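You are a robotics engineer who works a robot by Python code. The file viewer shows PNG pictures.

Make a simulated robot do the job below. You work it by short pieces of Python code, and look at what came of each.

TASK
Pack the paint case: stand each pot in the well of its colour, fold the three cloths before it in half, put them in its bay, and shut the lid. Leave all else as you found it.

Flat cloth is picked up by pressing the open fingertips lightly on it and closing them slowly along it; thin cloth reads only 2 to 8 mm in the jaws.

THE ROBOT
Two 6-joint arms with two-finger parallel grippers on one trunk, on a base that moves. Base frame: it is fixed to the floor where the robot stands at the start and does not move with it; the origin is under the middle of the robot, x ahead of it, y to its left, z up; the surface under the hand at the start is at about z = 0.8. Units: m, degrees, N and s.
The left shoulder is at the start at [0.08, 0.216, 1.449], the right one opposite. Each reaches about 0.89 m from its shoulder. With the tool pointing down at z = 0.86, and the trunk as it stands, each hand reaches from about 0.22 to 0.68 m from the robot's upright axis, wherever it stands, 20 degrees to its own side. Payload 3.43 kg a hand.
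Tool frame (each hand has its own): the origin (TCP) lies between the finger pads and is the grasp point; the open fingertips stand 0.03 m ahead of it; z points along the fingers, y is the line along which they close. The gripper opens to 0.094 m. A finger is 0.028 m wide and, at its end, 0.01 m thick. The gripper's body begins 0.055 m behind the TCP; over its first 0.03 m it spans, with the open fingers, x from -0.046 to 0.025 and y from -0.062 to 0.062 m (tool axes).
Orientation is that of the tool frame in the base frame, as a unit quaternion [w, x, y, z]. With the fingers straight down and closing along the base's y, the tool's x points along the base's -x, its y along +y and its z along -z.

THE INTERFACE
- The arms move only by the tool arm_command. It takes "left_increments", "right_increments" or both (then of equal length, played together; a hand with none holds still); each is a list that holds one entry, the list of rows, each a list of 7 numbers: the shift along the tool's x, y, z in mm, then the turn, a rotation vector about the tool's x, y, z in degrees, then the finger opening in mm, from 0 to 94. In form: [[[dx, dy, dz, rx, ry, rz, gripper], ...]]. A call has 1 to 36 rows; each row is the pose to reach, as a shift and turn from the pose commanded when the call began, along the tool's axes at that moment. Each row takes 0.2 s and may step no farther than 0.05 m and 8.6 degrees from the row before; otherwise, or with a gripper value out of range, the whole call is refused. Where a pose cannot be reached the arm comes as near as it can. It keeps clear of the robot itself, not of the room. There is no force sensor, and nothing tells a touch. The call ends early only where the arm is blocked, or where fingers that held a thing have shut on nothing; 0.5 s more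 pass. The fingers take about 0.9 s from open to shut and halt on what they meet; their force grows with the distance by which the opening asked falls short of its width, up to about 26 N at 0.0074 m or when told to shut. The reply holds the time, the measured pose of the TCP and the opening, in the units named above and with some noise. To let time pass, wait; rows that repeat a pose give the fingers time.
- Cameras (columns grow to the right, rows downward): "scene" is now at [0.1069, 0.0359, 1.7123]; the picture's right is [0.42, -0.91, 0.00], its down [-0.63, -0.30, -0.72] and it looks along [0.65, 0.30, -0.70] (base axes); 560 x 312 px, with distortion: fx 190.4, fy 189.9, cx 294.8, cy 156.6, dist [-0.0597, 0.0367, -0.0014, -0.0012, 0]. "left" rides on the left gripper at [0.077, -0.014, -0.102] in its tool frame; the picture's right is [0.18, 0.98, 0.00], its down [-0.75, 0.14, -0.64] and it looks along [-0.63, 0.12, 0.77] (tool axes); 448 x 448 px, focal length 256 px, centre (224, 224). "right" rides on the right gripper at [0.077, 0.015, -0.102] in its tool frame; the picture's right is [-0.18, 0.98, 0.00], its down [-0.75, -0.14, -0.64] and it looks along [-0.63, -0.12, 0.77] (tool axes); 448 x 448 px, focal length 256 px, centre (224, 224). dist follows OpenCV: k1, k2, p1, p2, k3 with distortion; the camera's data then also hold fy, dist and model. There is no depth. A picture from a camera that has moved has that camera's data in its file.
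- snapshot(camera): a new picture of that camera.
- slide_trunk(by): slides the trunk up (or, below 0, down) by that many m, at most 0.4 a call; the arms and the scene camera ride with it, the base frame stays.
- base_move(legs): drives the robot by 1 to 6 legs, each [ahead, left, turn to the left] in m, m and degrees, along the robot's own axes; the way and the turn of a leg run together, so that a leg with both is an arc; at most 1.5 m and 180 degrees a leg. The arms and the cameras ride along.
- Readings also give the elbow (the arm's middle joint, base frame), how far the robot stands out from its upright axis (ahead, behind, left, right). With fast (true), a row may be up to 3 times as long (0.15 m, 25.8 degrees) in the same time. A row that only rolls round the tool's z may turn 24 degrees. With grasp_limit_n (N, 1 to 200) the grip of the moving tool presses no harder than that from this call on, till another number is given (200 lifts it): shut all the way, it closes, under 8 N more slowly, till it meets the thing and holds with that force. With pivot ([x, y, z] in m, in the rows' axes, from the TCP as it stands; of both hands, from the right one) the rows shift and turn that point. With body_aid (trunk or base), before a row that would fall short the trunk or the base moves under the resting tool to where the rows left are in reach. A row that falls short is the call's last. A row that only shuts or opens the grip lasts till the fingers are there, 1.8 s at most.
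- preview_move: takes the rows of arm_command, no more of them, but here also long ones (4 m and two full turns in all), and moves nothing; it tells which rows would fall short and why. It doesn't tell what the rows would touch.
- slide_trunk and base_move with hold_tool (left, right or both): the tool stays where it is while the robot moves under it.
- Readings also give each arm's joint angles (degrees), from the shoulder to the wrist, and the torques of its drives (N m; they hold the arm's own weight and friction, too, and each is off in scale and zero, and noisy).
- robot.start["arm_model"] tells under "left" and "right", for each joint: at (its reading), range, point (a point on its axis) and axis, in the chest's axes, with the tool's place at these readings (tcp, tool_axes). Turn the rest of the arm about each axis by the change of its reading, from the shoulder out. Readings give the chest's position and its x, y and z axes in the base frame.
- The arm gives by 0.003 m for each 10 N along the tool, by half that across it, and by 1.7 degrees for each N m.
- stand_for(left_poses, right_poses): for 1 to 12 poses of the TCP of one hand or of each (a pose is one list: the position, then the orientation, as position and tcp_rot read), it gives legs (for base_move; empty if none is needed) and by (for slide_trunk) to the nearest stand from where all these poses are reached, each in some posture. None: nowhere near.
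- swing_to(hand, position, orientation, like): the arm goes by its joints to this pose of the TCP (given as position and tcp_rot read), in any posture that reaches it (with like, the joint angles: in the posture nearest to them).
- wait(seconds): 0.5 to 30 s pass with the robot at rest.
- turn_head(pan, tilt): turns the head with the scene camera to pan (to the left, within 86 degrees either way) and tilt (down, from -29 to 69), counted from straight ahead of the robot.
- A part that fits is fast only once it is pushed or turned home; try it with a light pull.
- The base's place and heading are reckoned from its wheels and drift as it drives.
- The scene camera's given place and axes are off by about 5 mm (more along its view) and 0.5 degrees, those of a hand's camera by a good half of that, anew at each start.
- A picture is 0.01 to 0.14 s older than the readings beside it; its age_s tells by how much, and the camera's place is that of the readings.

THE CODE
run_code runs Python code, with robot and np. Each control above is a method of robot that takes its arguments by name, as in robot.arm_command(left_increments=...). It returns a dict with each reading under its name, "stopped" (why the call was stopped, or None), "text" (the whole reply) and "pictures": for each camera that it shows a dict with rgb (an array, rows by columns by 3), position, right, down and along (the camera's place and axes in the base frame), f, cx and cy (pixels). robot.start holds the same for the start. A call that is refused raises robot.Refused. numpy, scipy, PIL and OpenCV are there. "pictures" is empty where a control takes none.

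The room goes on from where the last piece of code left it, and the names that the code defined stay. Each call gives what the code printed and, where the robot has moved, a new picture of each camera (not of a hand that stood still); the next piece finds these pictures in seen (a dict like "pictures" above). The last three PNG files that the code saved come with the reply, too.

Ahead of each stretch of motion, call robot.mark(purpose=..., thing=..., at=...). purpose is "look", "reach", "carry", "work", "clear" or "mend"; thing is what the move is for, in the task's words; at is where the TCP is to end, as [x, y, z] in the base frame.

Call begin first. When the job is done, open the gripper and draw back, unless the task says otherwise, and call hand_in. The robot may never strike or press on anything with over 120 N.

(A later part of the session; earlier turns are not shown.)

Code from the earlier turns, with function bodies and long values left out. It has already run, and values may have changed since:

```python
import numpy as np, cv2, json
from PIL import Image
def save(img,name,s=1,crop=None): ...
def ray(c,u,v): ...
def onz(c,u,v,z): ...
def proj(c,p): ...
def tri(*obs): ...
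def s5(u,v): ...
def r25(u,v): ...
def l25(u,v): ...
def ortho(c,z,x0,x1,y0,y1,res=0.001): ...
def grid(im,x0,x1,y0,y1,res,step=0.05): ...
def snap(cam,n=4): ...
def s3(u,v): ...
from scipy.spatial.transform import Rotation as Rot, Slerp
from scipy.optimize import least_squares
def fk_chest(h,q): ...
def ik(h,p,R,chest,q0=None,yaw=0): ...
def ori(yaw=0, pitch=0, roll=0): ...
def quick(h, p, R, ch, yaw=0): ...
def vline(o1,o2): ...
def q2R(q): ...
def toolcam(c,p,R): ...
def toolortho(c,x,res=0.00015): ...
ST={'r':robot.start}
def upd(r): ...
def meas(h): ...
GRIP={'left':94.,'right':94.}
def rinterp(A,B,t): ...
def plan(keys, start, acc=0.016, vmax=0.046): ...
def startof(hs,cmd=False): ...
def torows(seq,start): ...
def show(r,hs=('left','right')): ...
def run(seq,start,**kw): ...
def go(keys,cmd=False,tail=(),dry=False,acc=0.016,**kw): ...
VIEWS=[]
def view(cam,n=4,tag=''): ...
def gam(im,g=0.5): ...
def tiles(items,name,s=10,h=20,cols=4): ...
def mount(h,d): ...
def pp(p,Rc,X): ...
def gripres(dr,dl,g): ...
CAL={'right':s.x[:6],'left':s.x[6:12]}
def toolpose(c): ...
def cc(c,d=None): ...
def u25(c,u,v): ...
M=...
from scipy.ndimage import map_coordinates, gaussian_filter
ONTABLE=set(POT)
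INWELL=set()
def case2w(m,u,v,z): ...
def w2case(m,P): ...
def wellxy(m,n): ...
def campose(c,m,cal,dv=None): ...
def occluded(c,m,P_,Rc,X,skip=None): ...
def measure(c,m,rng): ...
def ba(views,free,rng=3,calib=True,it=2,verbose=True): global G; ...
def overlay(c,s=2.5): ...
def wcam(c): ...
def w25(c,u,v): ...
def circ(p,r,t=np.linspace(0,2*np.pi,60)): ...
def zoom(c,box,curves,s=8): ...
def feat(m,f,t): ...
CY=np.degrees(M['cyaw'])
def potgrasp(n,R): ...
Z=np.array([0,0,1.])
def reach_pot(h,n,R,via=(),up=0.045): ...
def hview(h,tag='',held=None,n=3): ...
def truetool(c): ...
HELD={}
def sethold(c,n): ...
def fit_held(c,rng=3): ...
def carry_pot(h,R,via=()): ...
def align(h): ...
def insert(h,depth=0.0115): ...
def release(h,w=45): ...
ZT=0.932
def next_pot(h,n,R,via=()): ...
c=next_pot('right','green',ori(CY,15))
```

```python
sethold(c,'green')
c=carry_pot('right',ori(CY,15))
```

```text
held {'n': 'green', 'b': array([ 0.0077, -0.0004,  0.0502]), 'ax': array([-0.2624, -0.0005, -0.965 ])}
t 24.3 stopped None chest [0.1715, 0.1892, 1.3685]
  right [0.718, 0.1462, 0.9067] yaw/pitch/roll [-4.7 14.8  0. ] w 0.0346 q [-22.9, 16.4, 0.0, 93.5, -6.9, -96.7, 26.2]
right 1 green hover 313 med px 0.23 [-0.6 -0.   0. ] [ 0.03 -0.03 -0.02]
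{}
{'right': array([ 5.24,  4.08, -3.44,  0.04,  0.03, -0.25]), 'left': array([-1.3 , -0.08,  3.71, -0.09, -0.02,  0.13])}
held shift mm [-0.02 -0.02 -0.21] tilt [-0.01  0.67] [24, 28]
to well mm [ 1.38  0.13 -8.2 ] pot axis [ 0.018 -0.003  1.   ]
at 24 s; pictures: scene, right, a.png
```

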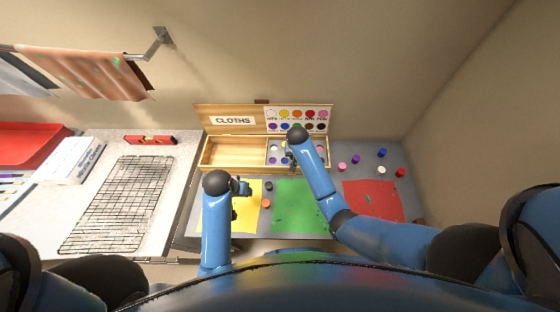

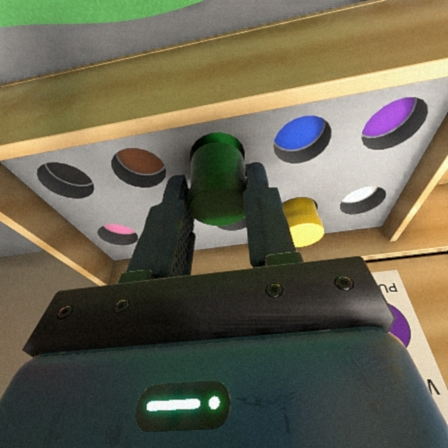

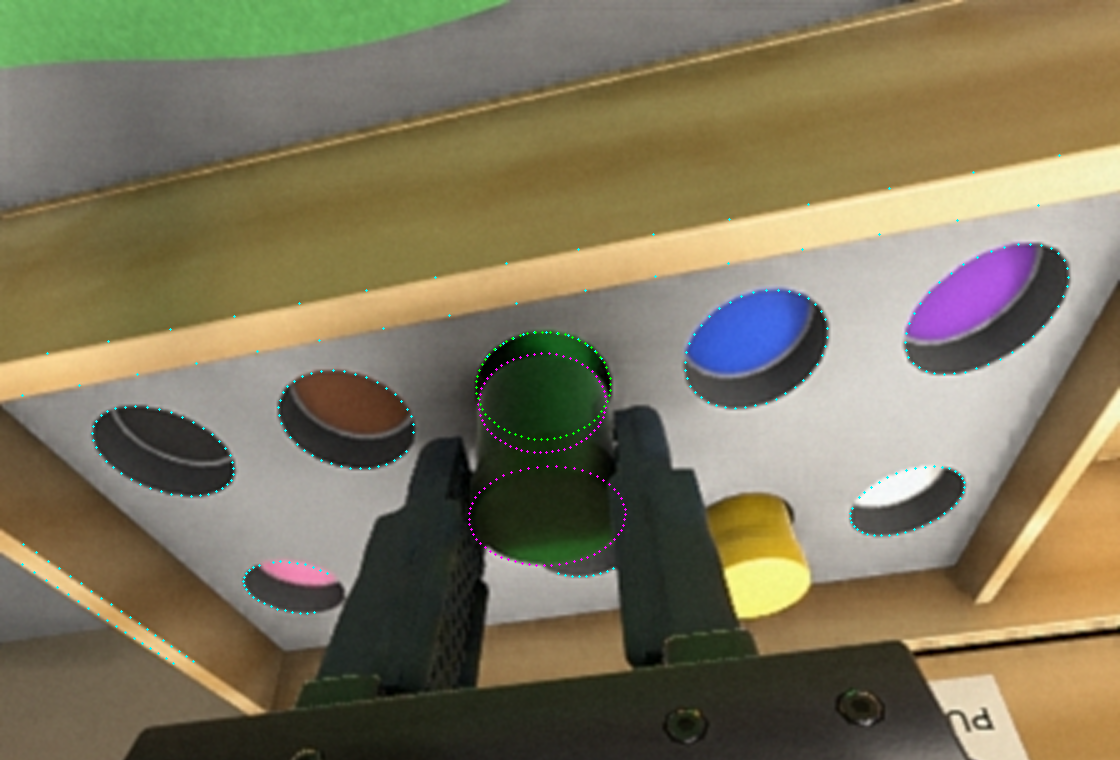

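```python
def seat(h):
    H=HELD[h];top0=H['b']+H['ax']*M['ph']
    c=insert(h);top1=H['b']+H['ax']*M['ph'];ok=np.linalg.norm(top1-top0)<0.0012 and H['err'][2]>0.009
    import shutil;shutil.copy('a.png','c.png');print('seated',ok);return ok
if seat('right'):
    release('right')
    c=next_pot('right','blue',ori(CY,15))
    if 0.032<ST['r']['right_gripper_width']<0.037:
        sethold(c,'blue');c=carry_pot('right',ori(CY,15))
```

```text
t 25.4 stopped None chest [0.1716, 0.1892, 1.3685]
  right [0.7197, 0.1463, 0.8873] yaw/pitch/roll [-4.7 14.8  0. ] w 0.0346 q [-22.8, 16.1, 0.0, 90.5, -6.8, -93.4, 26.5]
right 1 green hover 271 med px 0.24 [-0.6  0.   0.7] [ 0.02 -0.05 -0.02]
{}
{'right': array([ 5.24,  4.08, -3.44,  0.04,  0.03, -0.25]), 'left': array([-1.3 , -0.08,  3.71, -0.09, -0.02,  0.13])}
held shift mm [ 0.04  0.05 -0.05] tilt [-0.2  -0.43] [25, 16]
to well mm [-0.63 -0.22 10.55] pot axis [ 0.011 -0.006  1.   ]
seated True
t 31.2 stopped None chest [0.1716, 0.189, 1.3685]
  right [0.7499, -0.2837, 0.851] yaw/pitch/roll [-4.2 15.  -0.3] w 0.0347 q [29.9, 25.9, 0.0, 69.1, 6.2, -81.3, -25.5]
right 1 blue gripped 30 med px 0.36 [-0.  -0.  -0.3] [ 0.    0.01 -0.  ]
{'x_blue': 0.7538, 'y_blue': -0.2846}
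{'right': array([ 5.24,  4.08, -3.44,  0.04,  0.03, -0.25]), 'left': array([-1.3 , -0.08,  3.71, -0.09, -0.02,  0.13])}
held {'n': 'blue', 'b': array([ 0.0089, -0.0004,  0.0495]), 'ax': array([-0.2586, -0.004 , -0.966 ])}
t 35.1 stopped None chest [0.1715, 0.1893, 1.3685]
  right [0.7255, 0.2024, 0.9076] yaw/pitch/roll [-5.2 15.2  0.5] w 0.0347 q [-28.7, 21.2, 0.0, 86.6, -8.2, -94.8, 32.5]
right 1 blue hover 267 med px 0.18 [-0.8 -0.1 -0.1] [ 0.02  0.01 -0.03]
{}
{'right': array([ 5.24,  4.08, -3.44,  0.04,  0.03, -0.25]), 'left': array([-1.3 , -0.08,  3.71, -0.09, -0.02,  0.13])}
held shift mm [-0.06 -0.02 -0.53] tilt [0.28 1.28] [26, 29]
to well mm [-0.02 -0.49 -9.51] pot axis [ 0.018 -0.008  1.   ]
at 35 s; pictures: scene, right, c.png, b.png, a.png
```

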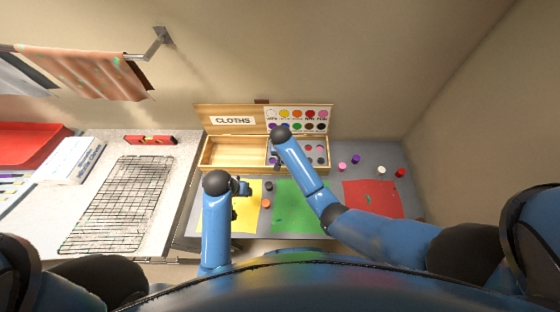

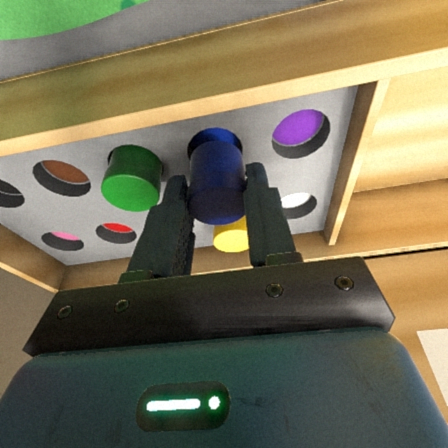

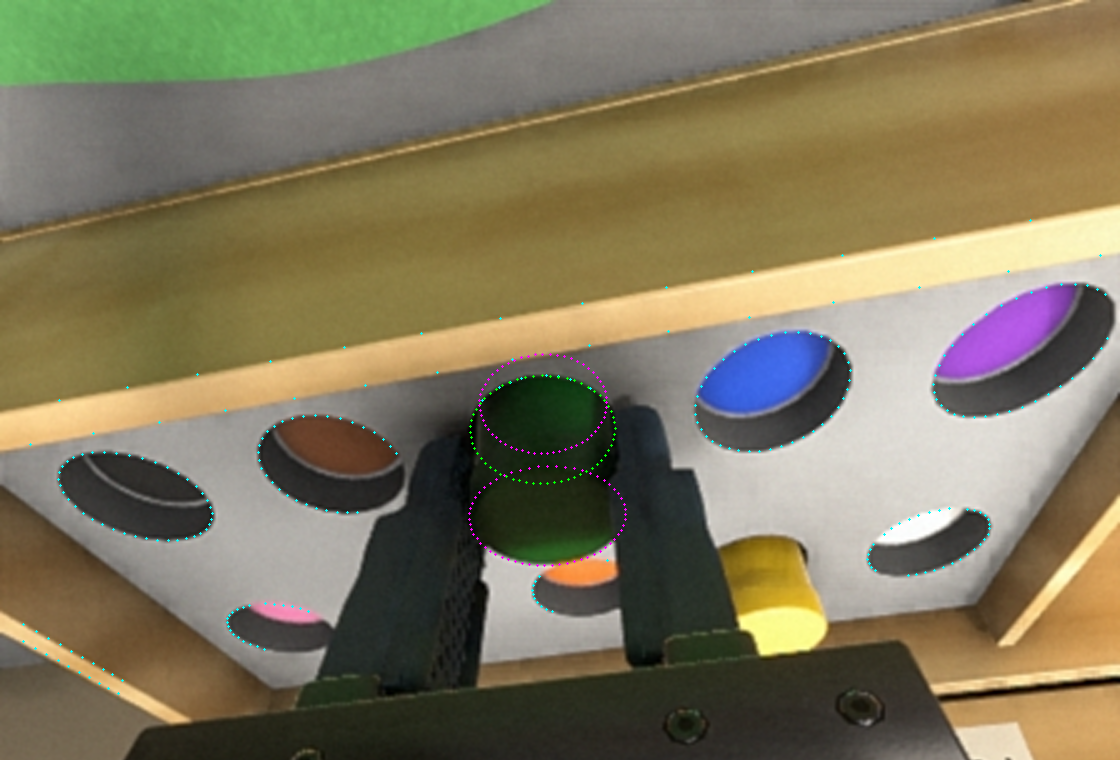

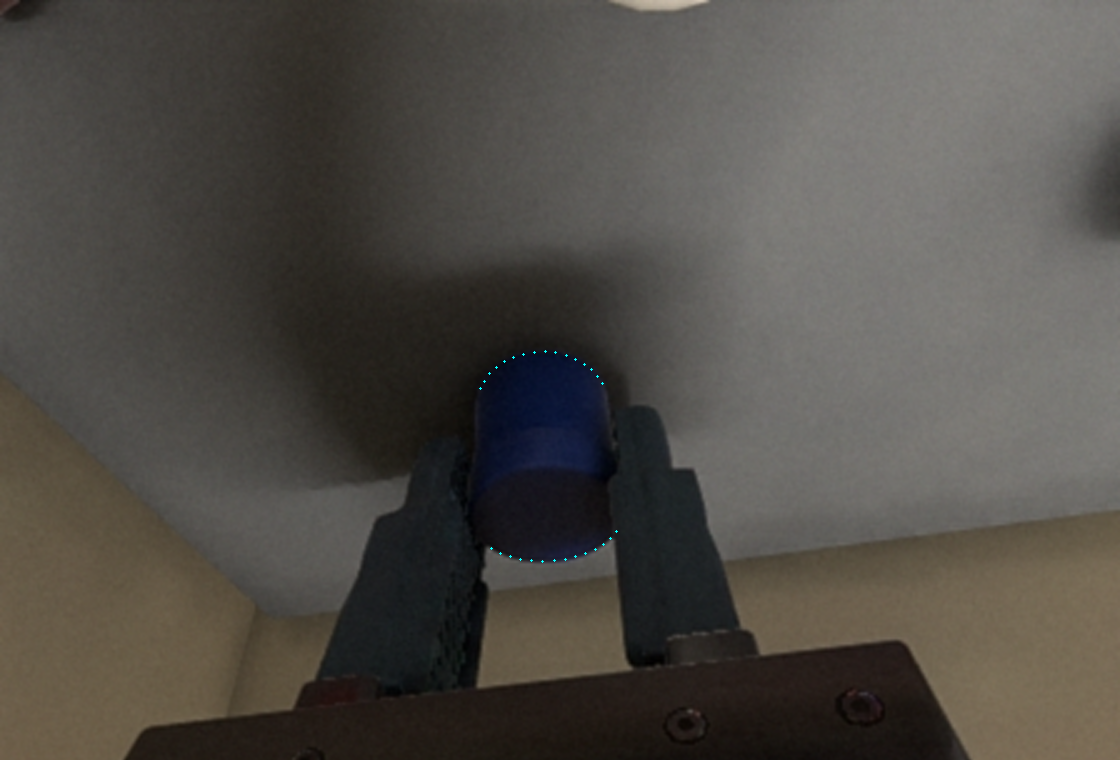

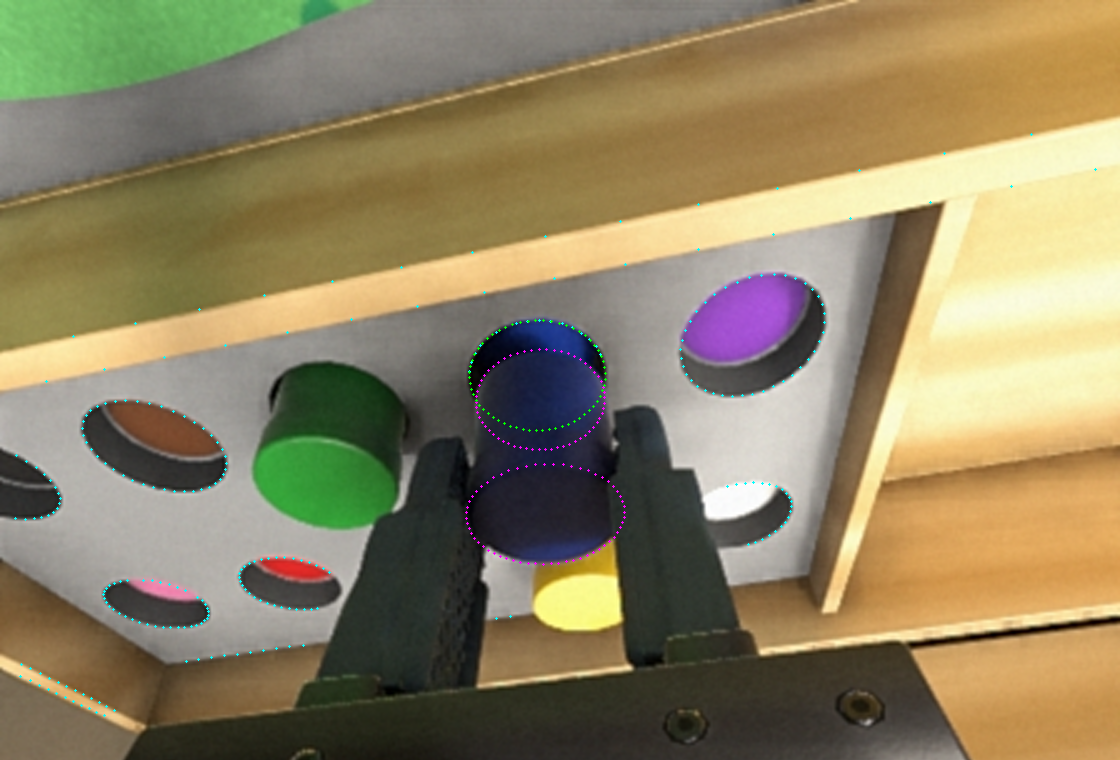

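```python
if seat('right'):
    release('right')
    c=next_pot('right','red',ori(CY-12,15))
    if 0.032<ST['r']['right_gripper_width']<0.037:
        sethold(c,'red');c=carry_pot('right',ori(CY,15))
```

```text
t 36.1 stopped None chest [0.1715, 0.1892, 1.3685]
  right [0.7259, 0.2016, 0.8869] yaw/pitch/roll [-5.2 15.2  0.5] w 0.0347 q [-28.6, 20.6, 0.0, 83.7, -8.1, -91.4, 32.8]
right 1 blue hover 214 med px 0.24 [-0.7  0.1  0.9] [ 0.01 -0.03 -0.03]
{}
{'right': array([ 5.24,  4.08, -3.44,  0.04,  0.03, -0.25]), 'left': array([-1.3 , -0.08,  3.71, -0.09, -0.02,  0.13])}
held shift mm [ 0.14  0.   -0.32] tilt [0.15 0.8 ] [27, 15]
to well mm [0.27 0.24 9.83] pot axis [ 0.032 -0.006  0.999]
seated True
t 42.9 stopped None chest [0.1715, 0.189, 1.3685]
  right [0.6323, -0.334, 0.853] yaw/pitch/roll [-16.6  15.   -0.3] w 0.0346 q [41.8, 13.6, 0.0, 87.8, 6.1, -87.6, -24.4]
right 1 red gripped 67 med px 0.25 [ 0.2  0.2 -0. ] [ 0. -0.  0.]
{'x_red': 0.6372, 'y_red': -0.3353}
{'right': array([ 5.24,  4.08, -3.44,  0.04,  0.03, -0.25]), 'left': array([-1.3 , -0.08,  3.71, -0.09, -0.02,  0.13])}
held {'n': 'red', 'b': array([0.0088, 0.0001, 0.052 ]), 'ax': array([-0.2593, -0.0039, -0.9658])}
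t 46.8 stopped None chest [0.1717, 0.1893, 1.3685]
  right [0.788, 0.0838, 0.909] yaw/pitch/roll [-4.8 14.9 -0.1] w 0.0346 q [-13.1, 24.0, 0.0, 82.5, -4.6, -92.3, 17.4]
right 1 red hover 216 med px 0.14 [-0.4 -0.1 -0.3] [ 0.03  0.   -0.02]
{}
{'right': array([ 5.24,  4.08, -3.44,  0.04,  0.03, -0.25]), 'left': array([-1.3 , -0.08,  3.71, -0.09, -0.02,  0.13])}
held shift mm [-0.02 -0.11 -0.36] tilt [0.16 1.28] [26, 28]
to well mm [ 1.29  0.38 -8.14] pot axis [ 0.025 -0.003  1.   ]
at 47 s; pictures: scene, right, c.png, b.png, a.png
```

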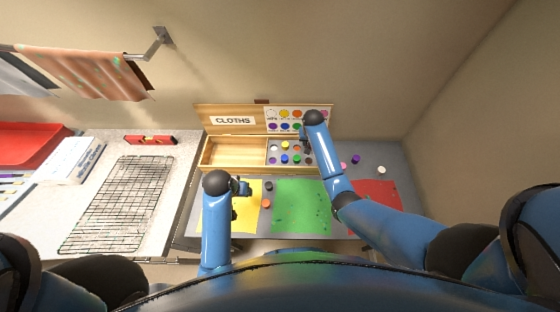

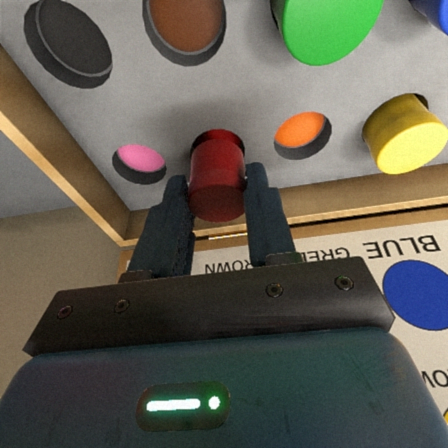

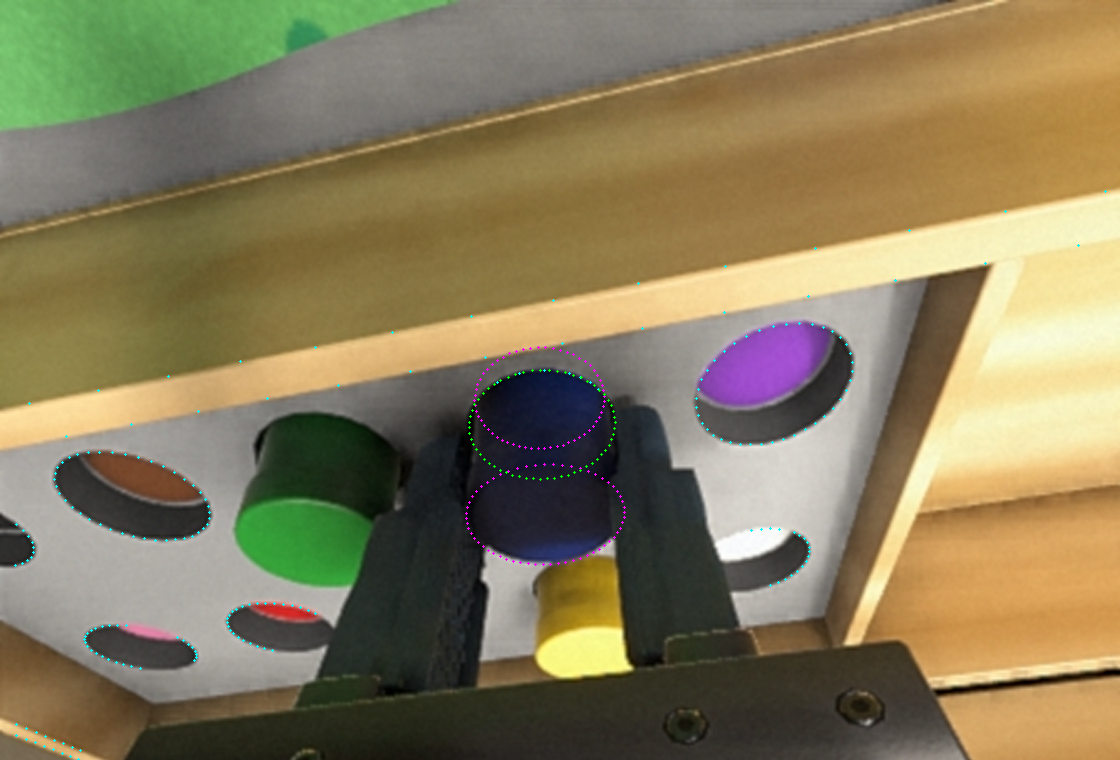

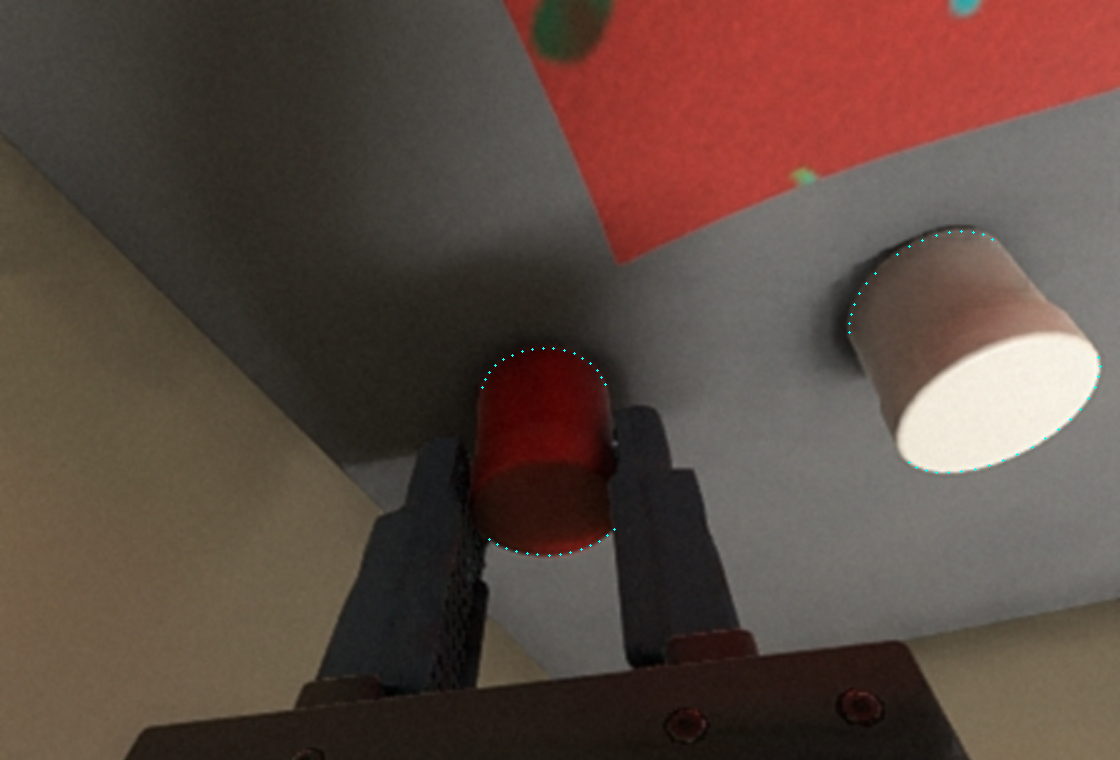

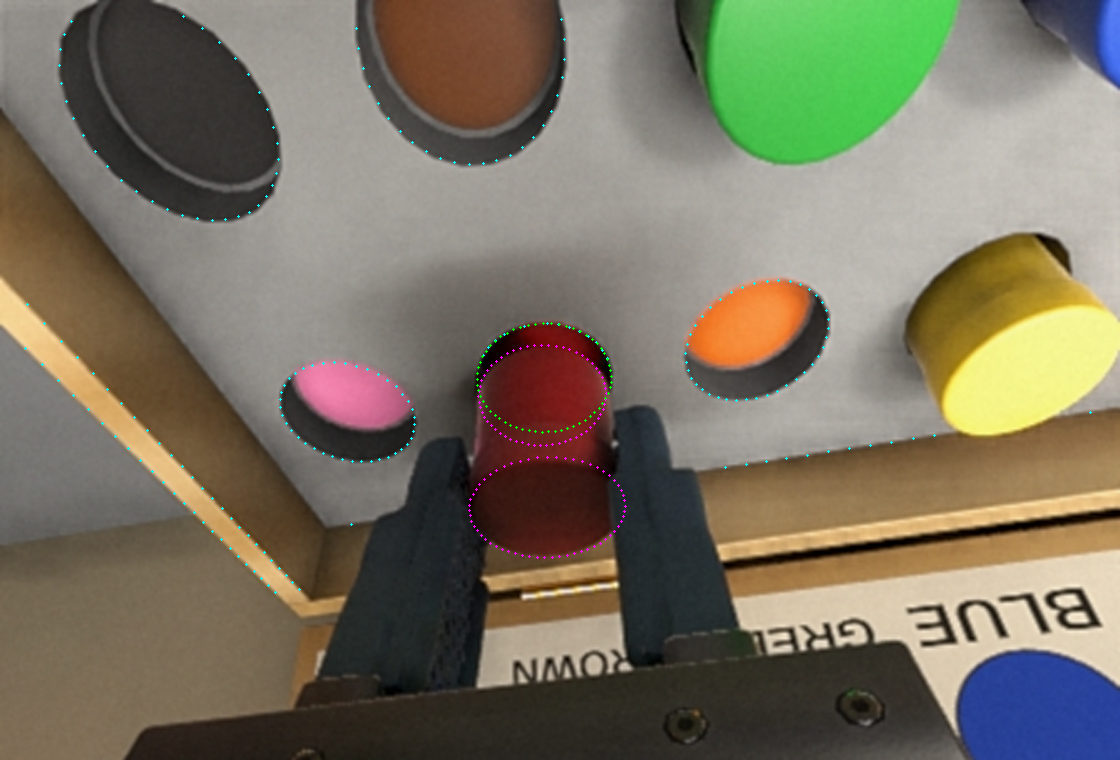

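```python
ok=seat('right')
CH=np.array(ST['r']['chest position'])
for h,n,R in[('right','white',ori(CY+80,15)),('right','purple',ori(CY+80,15)),('right','pink',ori(CY+80,15)),('left','black',ori(CY-80,15)),('left','orange',ori(CY,15))]:
    g=potgrasp(n,R);w=wellxy(M,n)-0.012*Z+g-[M['x_'+n],M['y_'+n],M['zt']]
    for p in(g,g+0.1*Z,w+0.065*Z,w):
        q,e=ik(h,p,R,CH,yaw=0.5);print(h,n,p.round(3),q.round(0),round(e,1))
for v in (0.2906,0.2986): print(proj(wcam(VIEWS[-4]),case2w(M,[0.02,0.1],v,M['zr'])))
```

```text
t 47.8 stopped None chest [0.1716, 0.1891, 1.3685]
  right [0.7889, 0.0839, 0.8896] yaw/pitch/roll [-4.8 14.9 -0.1] w 0.0346 q [-13.1, 23.7, 0.0, 79.5, -4.7, -89.0, 17.6]
right 1 red hover 200 med px 0.24 [-0.1 -0.1  0.1] [ 0.02 -0.01 -0.  ]
{}
{'right': array([ 5.24,  4.08, -3.44,  0.04,  0.03, -0.25]), 'left': array([-1.3 , -0.08,  3.71, -0.09, -0.02,  0.13])}
held shift mm [ 0.04 -0.01  0.05] tilt [ 0.26 -0.65] [27, 3]
to well mm [-0.36  0.48 10.85] pot axis [0.014 0.003 1.   ]
seated True
right white [ 0.652 -0.249  0.851] [  36.   19.    0.   79.   14. -104. -108.] 0.0
right white [ 0.652 -0.249  0.951] [  36.   21.    0.   92.   16. -115. -104.] 21.4
right white [0.805 0.246 0.952] [-22.  41.   0.  62.  12. -93. -51.] 0.0
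right white [0.805 0.246 0.887] [-22.  41.   0.  50.  12. -82. -54.] 0.0
right purple [ 0.725 -0.147  0.851] [ 21.  22.   0.  75.  15. -98. -94.] 0.0
right purple [ 0.725 -0.147  0.951] [  21.   24.    0.   89.   16. -115.  -89.] 0.0
right purple [0.731 0.252 0.952] [ -26.   29.    0.   82.   12. -101.  -46.] 0.0
right purple [0.731 0.252 0.887] [-26.  27.   0.  73.  11. -91. -48.] 0.0
right pink [ 0.687 -0.07   0.851] [  13.   12.    0.   89.   15. -101.  -85.] 0.0
right pink [ 0.687 -0.07   0.951] [  13.   15.    0.  102.   17. -115.  -80.] 8.5
right pink [0.787 0.023 0.952] [   1.   29.    0.   81.   15. -107.  -71.] 0.0
right pink [0.787 0.023 0.887] [  1.  28.   0.  73.  15. -96. -73.] 0.0
left black [0.614 0.283 0.851] [-11.   2.   0. 102.  15. -99. -71.] 0.0
left black [0.614 0.283 0.951] [ -12.    6.    0.  115.   16. -115.  -66.] 6.5
left black [0.714 0.039 0.952] [-35.  36.   0.  71.  12. -97. -48.] 0.0
left black [0.714 0.039 0.887] [-35.  35.   0.  61.  12. -86. -50.] 0.0
left orange [0.529 0.29  0.851] [-26. -16.   0. 120.  -5. -90.  21.] 0.0
left orange [0.529 0.29  0.951] [ -26.  -11.    0.  134.   -6. -109.   19.] 0.0
left orange [0.792 0.14  0.952] [-29.  35.   0.  71.  -6. -93.  22.] 0.0
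left orange [0.792 0.14  0.887] [-29.  34.   0.  61.  -6. -82.  23.] 0.0
[[405.8245 128.1398]
 [358.2372 231.7839]]
[[426.7874 124.4211]
 [370.9035 230.0774]]
at 48 s; pictures: scene, right, a.png, c.png
```

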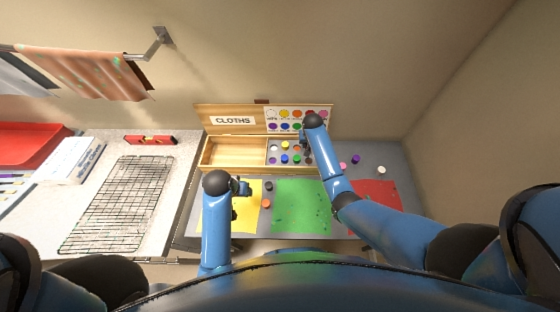

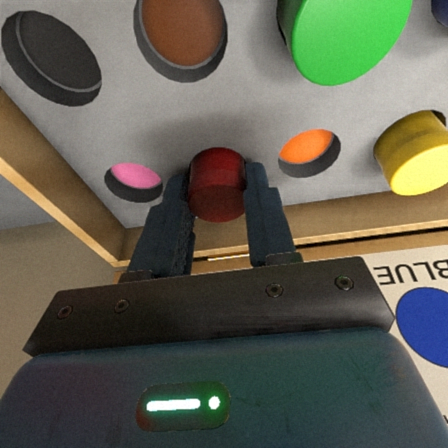

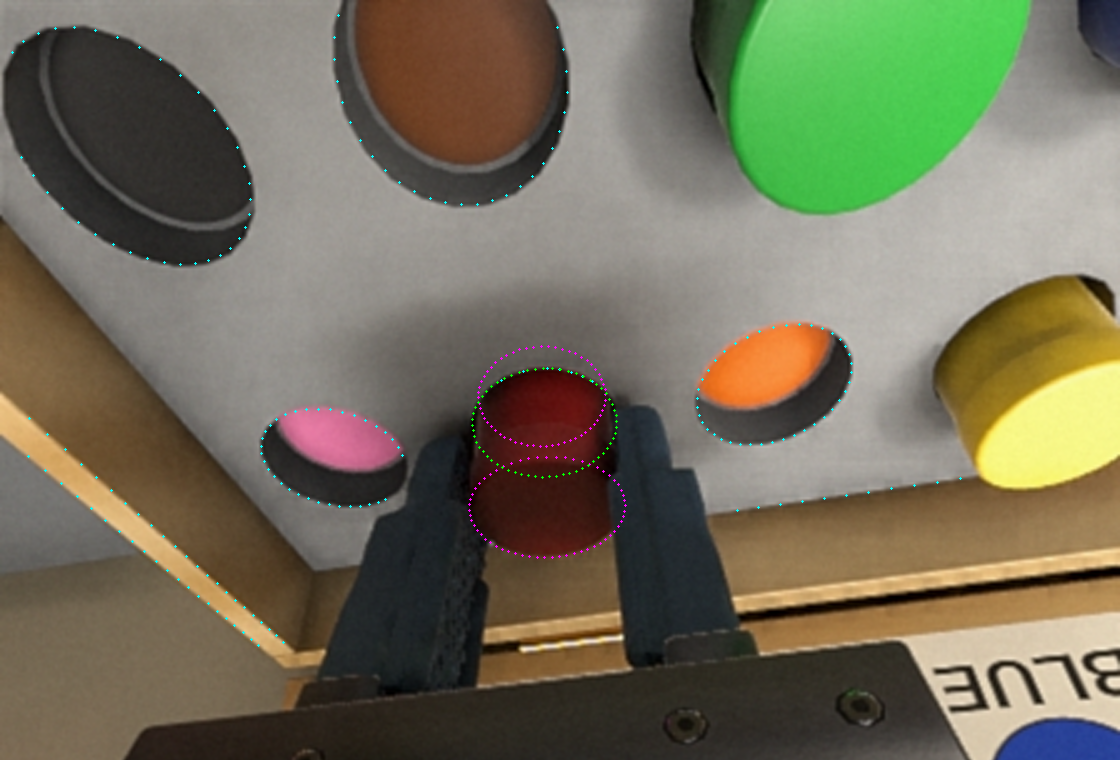

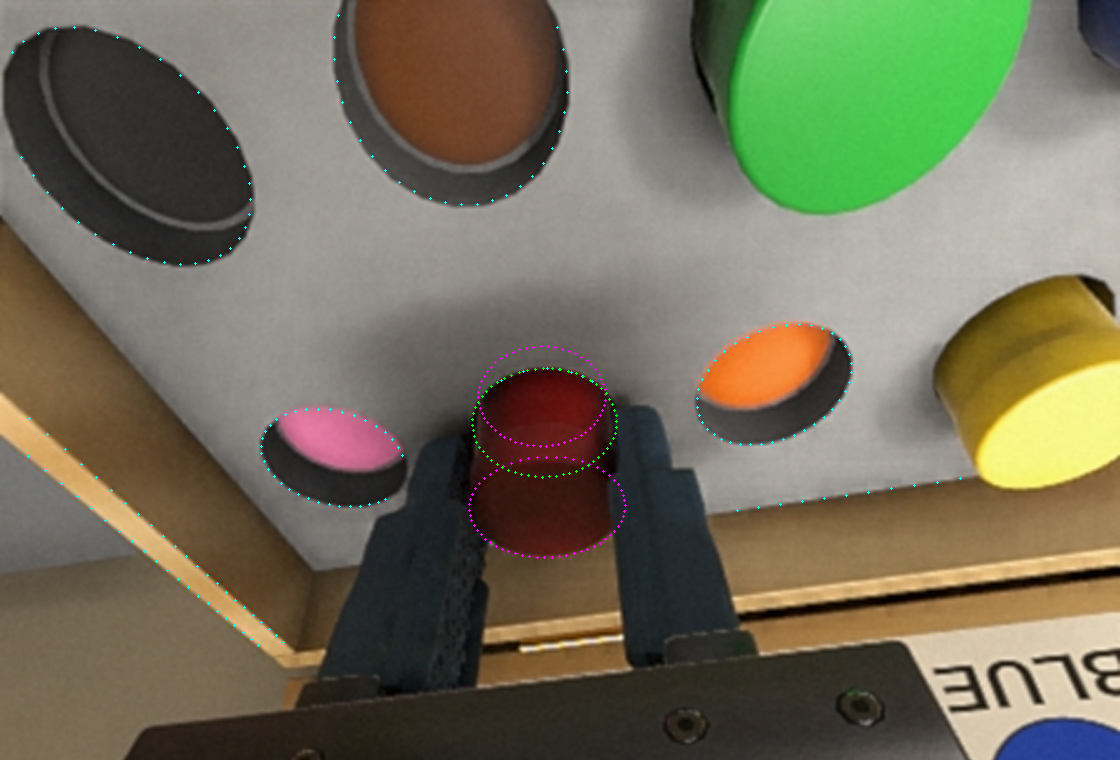

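```python
cb=[c for c in VIEWS if c['tag']=='blue hover'][0]
for uv in((944,203),(974,198),(822,612),(838,611)): print(w2case(M,onz(*w25(cb,*uv),M['zr'])))
_run=run
def run(seq,start,**kw):
    t=robot.preview_move(**torows(seq[:36],start))['text']
    if 'every row is in reach' not in t: raise Exception(t)
    return _run(seq,start,**kw)
release('right')
c=next_pot('right','purple',ori(CY+35,15))
if 0.032<ST['r']['right_gripper_width']<0.037:
    sethold(c,'purple');c=carry_pot('right',ori(CY+80,15))
```

```text
(np.float64(0.008488472148293597), np.float64(0.28433698695373655))
(np.float64(0.008673263634340511), np.float64(0.2891977684617843))
(np.float64(0.14937564755733923), np.float64(0.2848283242412253))
(np.float64(0.15018880209938806), np.float64(0.2903392074032671))
t 53.3 stopped None chest [0.1715, 0.1891, 1.3685]
  right [0.7219, -0.1444, 0.8508] yaw/pitch/roll [30.5 15.1  0.2] w 0.0347 q [19.2, 14.9, 0.0, 85.5, 11.4, -90.6, -48.3]
right 1 purple gripped 75 med px 0.4 [-0.3  0.  -0.6] [-0.01  0.02  0.01]
{'x_purple': 0.7253, 'y_purple': -0.1424}
{'right': array([ 5.24,  4.08, -3.44,  0.04,  0.03, -0.25]), 'left': array([-1.3 , -0.08,  3.71, -0.09, -0.02,  0.13])}
held {'n': 'purple', 'b': array([ 0.0085, -0.0005,  0.0491]), 'ax': array([-0.2573,  0.0029, -0.9663])}
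t 56.9 stopped None chest [0.1715, 0.1892, 1.3685]
  right [0.732, 0.2531, 0.9051] yaw/pitch/roll [75.2 14.7 -0.1] w 0.0347 q [-25.9, 27.7, 0.0, 75.9, 10.9, -93.6, -47.3]
right 1 purple hover 118 med px 0.26 [-0.5  0.   0.3] [ 0.02  0.04 -0.  ]
{}
{'right': array([ 5.24,  4.08, -3.44,  0.04,  0.03, -0.25]), 'left': array([-1.3 , -0.08,  3.71, -0.09, -0.02,  0.13])}
held shift mm [-0.01  0.02 -0.22] tilt [0.13 0.61] [27, 30]
to well mm [ 0.07  0.81 -7.51] pot axis [-0.003  0.017  1.   ]
at 57 s; pictures: scene, right, b.png, a.png
```

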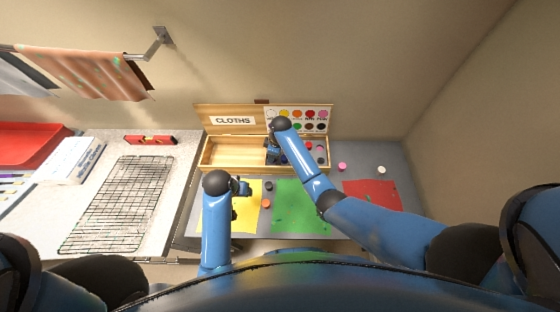

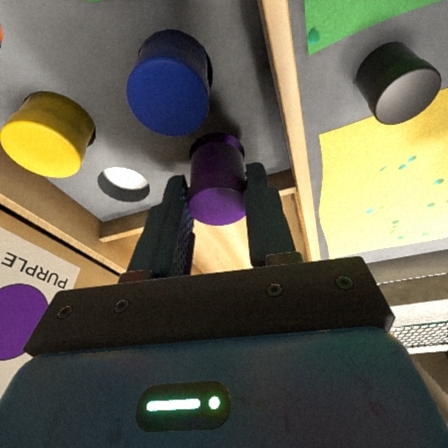

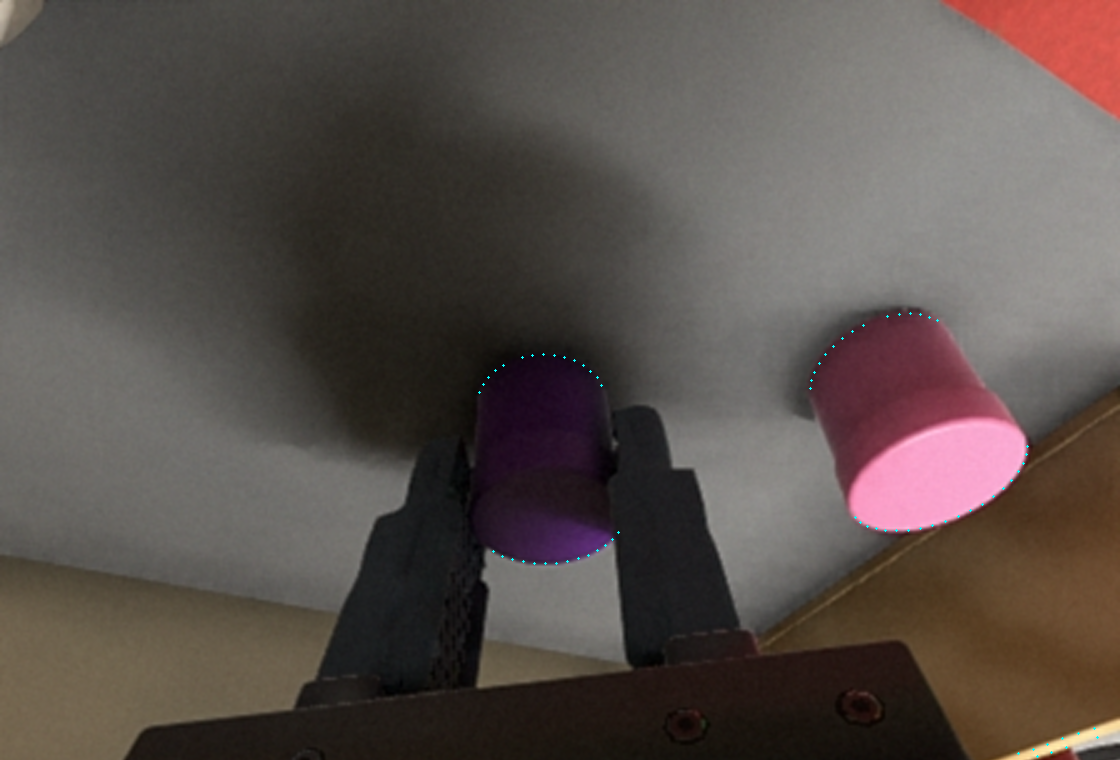

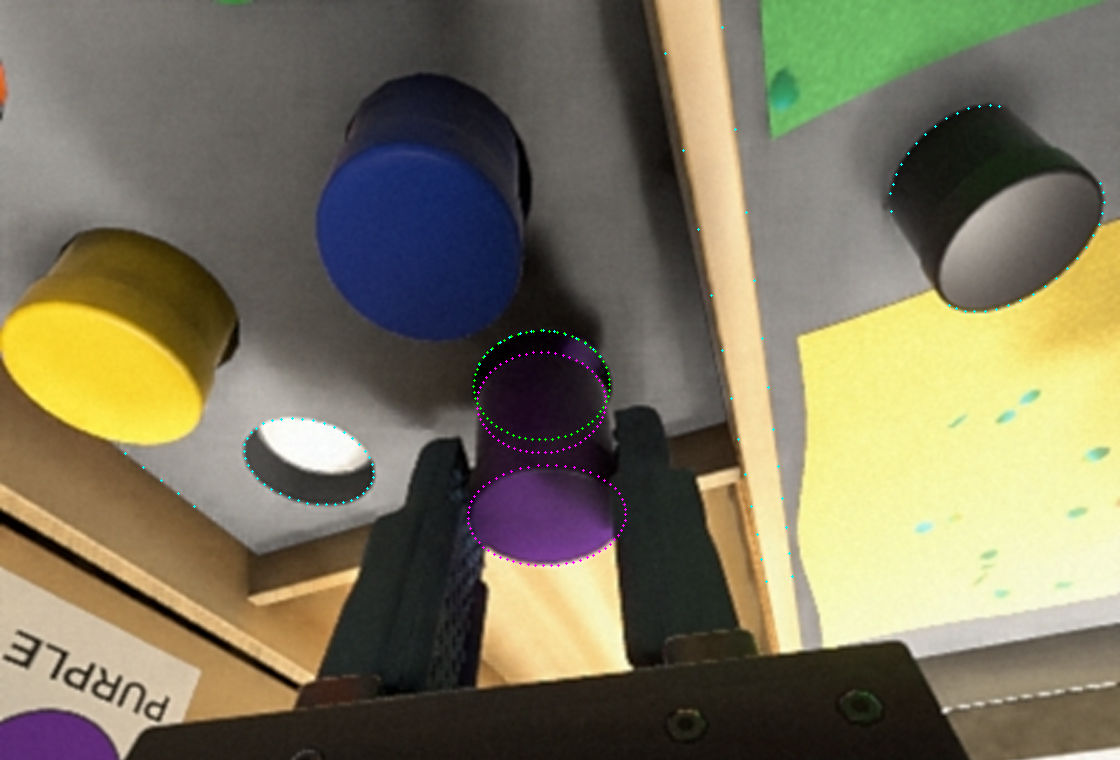

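```python
if seat('right'):
    release('right')
    c=next_pot('right','white',ori(CY+20,15))
    if 0.032<ST['r']['right_gripper_width']<0.037:
        sethold(c,'white');c=carry_pot('right',ori(CY+82,15))
```

```text
t 58.0 stopped None chest [0.1715, 0.1892, 1.3685]
  right [0.732, 0.2543, 0.8864] yaw/pitch/roll [75.2 14.7 -0.1] w 0.0347 q [-26.1, 27.5, 0.0, 72.8, 10.9, -90.4, -47.8]
right 1 purple hover 88 med px 0.28 [-0.6  0.1  0.6] [ 0.02  0.02 -0.01]
{}
{'right': array([ 5.24,  4.08, -3.44,  0.04,  0.03, -0.25]), 'left': array([-1.3 , -0.08,  3.71, -0.09, -0.02,  0.13])}
held shift mm [-0.22  0.05 -0.3 ] tilt [-0.29 -0.71] [26, 14]
to well mm [ 0.07 -1.04 10.67] pot axis [-0.001  0.003  1.   ]
seated True
t 64.4 stopped None chest [0.1712, 0.1892, 1.3685]
  right [0.6483, -0.2451, 0.8492] yaw/pitch/roll [15.2 15.   0.2] w 0.0347 q [34.4, 9.8, 0.0, 92.1, 11.4, -92.2, -47.8]
right 1 white gripped 58 med px 0.59 [-0.1  0.3  0. ] [ 0.02 -0.01  0.01]
{'x_white': 0.6521, 'y_white': -0.2438}
{'right': array([ 5.24,  4.08, -3.44,  0.04,  0.03, -0.25]), 'left': array([-1.3 , -0.08,  3.71, -0.09, -0.02,  0.13])}
held {'n': 'white', 'b': array([ 0.0083, -0.0003,  0.0481]), 'ax': array([-0.2575,  0.0042, -0.9663])}
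t 68.4 stopped None chest [0.1716, 0.1892, 1.3685]
  right [0.8052, 0.2463, 0.9056] yaw/pitch/roll [77.2 14.9  0.1] w 0.0347 q [-21.9, 40.9, 0.0, 53.1, 12.3, -85.4, -55.1]
right 1 white hover 49 med px 0.15 [-0.4  0.4  0.2] [0.02 0.01 0.01]
{}
{'right': array([ 5.24,  4.08, -3.44,  0.04,  0.03, -0.25]), 'left': array([-1.3 , -0.08,  3.71, -0.09, -0.02,  0.13])}
held shift mm [-0.22  0.02 -0.9 ] tilt [0.45 1.02] [25, 30]
to well mm [ 0.58  1.23 -9.65] pot axis [-0.005  0.02   1.   ]
at 68 s; pictures: scene, right, c.png, b.png, a.png
```

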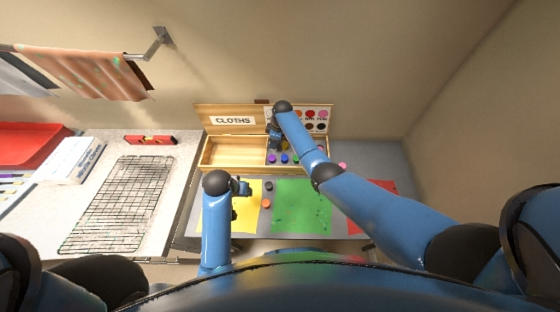

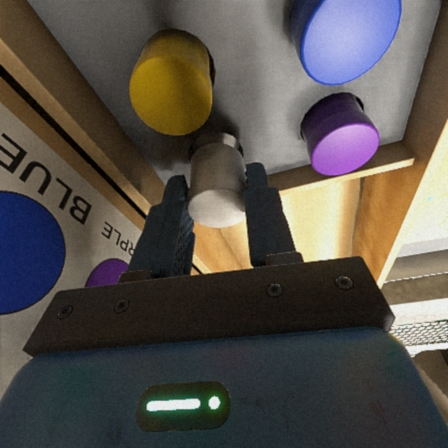

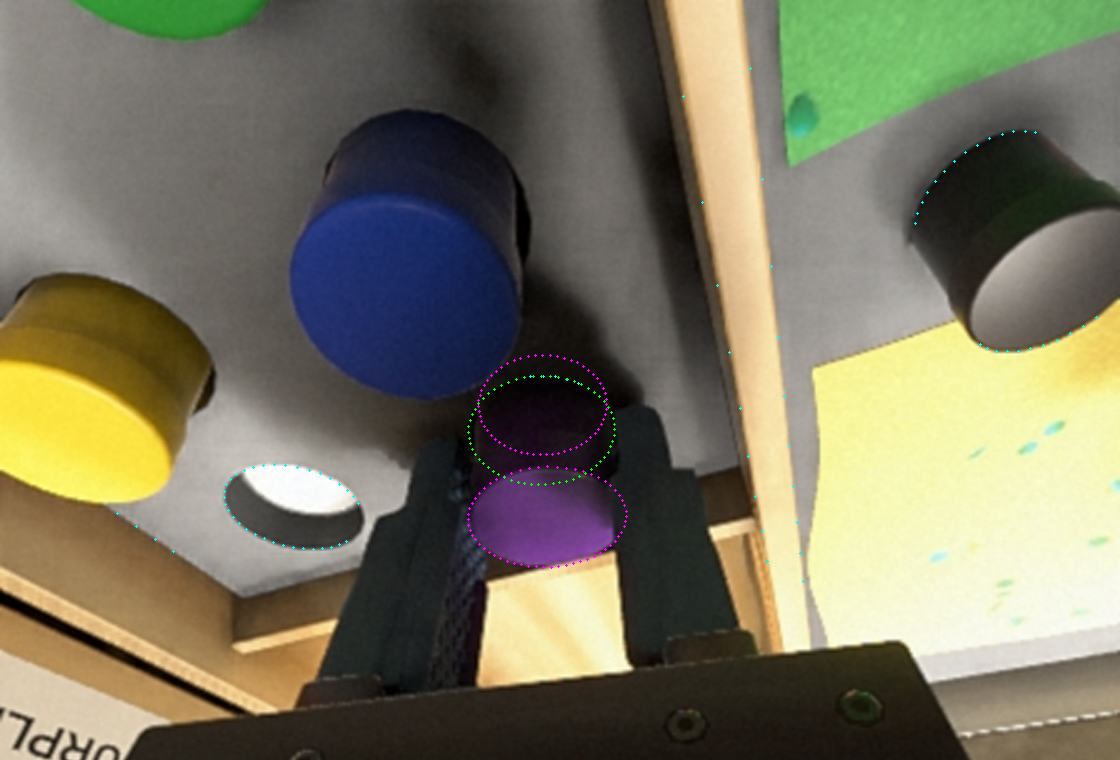

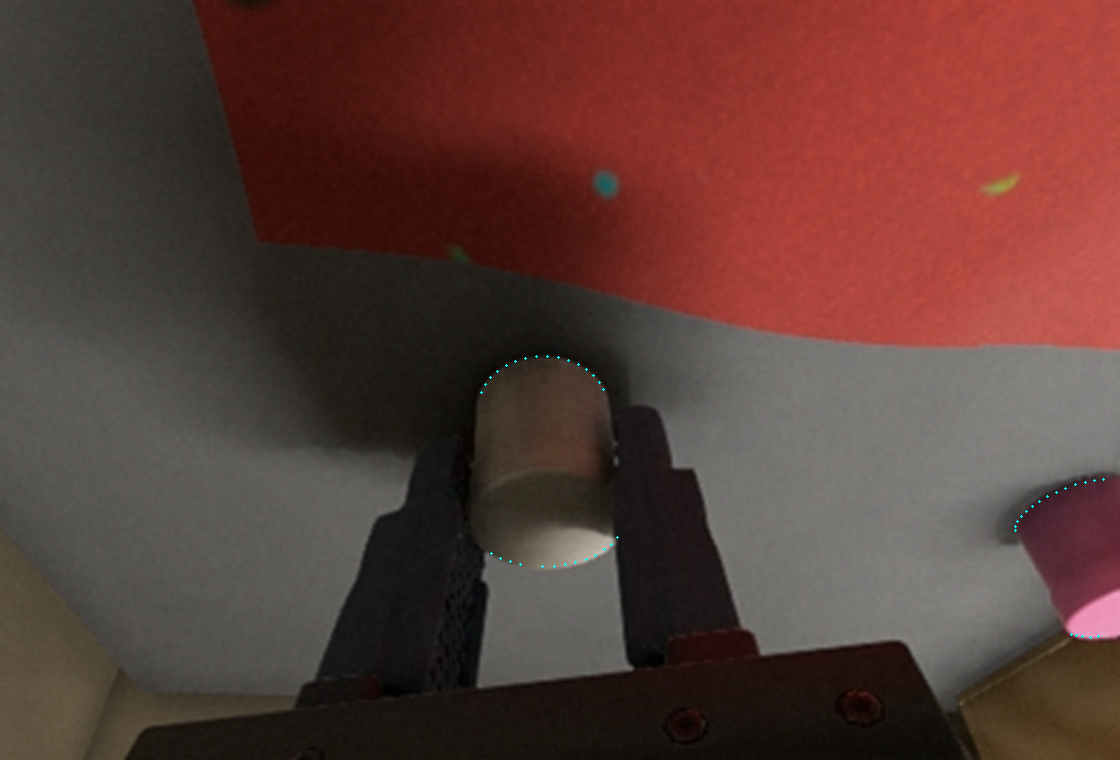

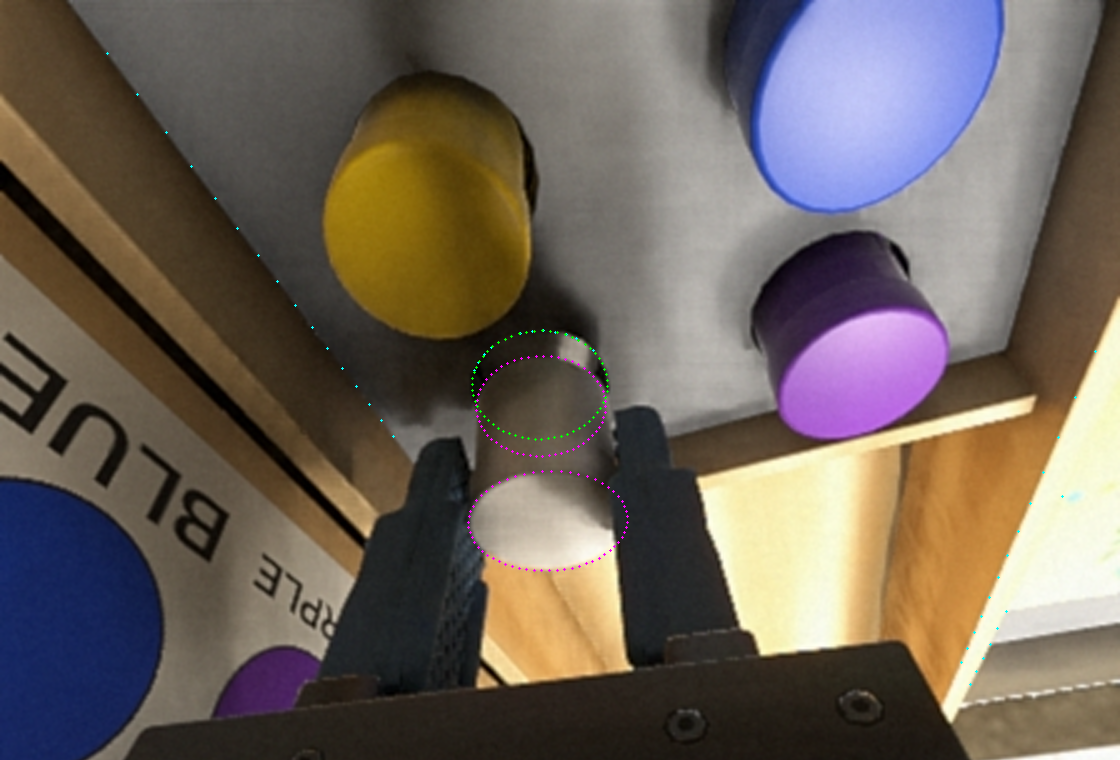

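```python
HELD['right']['err'][:2]*=0.75
if seat('right'):
    release('right')
    c=next_pot('right','pink',ori(CY+50,15))
    if 0.032<ST['r']['right_gripper_width']<0.037:
        sethold(c,'pink');c=carry_pot('right',ori(CY+82,15))
```

```text
t 69.7 stopped None chest [0.1715, 0.1892, 1.3685]
  right [0.8054, 0.2476, 0.8851] yaw/pitch/roll [77.2 14.9  0.1] w 0.0347 q [-22.0, 41.5, 0.0, 48.4, 12.4, -81.3, -55.9]
right 1 white hover 32 med px 0.12 [-0.4  0.   0.1] [0.01 0.01 0.01]
{}
{'right': array([ 5.24,  4.08, -3.44,  0.04,  0.03, -0.25]), 'left': array([-1.3 , -0.08,  3.71, -0.09, -0.02,  0.13])}
held shift mm [-0.1   0.03 -0.04] tilt [ 0.07 -0.28] [27, 16]
to well mm [ 0.32  0.07 11.04] pot axis [-0.007  0.016  1.   ]
seated True
t 75.5 stopped None chest [0.1714, 0.1891, 1.3685]
  right [0.6848, -0.0701, 0.8496] yaw/pitch/roll [45.3 15.2  0.3] w 0.0347 q [12.1, 7.8, 0.0, 94.8, 12.9, -94.3, -55.2]
right 1 pink gripped 43 med px 0.34 [-0.1  0.  -0.4] [-0.01  0.01  0.01]
{'x_pink': 0.6881, 'y_pink': -0.0669}
{'right': array([ 5.24,  4.08, -3.44,  0.04,  0.03, -0.25]), 'left': array([-1.3 , -0.08,  3.71, -0.09, -0.02,  0.13])}
held {'n': 'pink', 'b': array([ 0.0079, -0.0003,  0.0483]), 'ax': array([-0.261 ,  0.0047, -0.9653])}
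t 78.2 stopped None chest [0.1715, 0.1892, 1.3685]
  right [0.7861, 0.0238, 0.9056] yaw/pitch/roll [77.2 15.  -0.4] w 0.0347 q [0.5, 28.1, 0.0, 75.3, 14.8, -99.4, -74.5]
right 1 pink hover 184 med px 0.25 [-0.3 -0.6  0.1] [ 0.05  0.02 -0.  ]
{}
{'right': array([ 5.24,  4.08, -3.44,  0.04,  0.03, -0.25]), 'left': array([-1.3 , -0.08,  3.71, -0.09, -0.02,  0.13])}
held shift mm [-0.3   0.12 -0.35] tilt [-0.81 -0.42] [25, 29]
to well mm [ 1.57 -0.33 -8.85] pot axis [ 0.005 -0.006  1.   ]
at 78 s; pictures: scene, right, c.png, b.png, a.png
```

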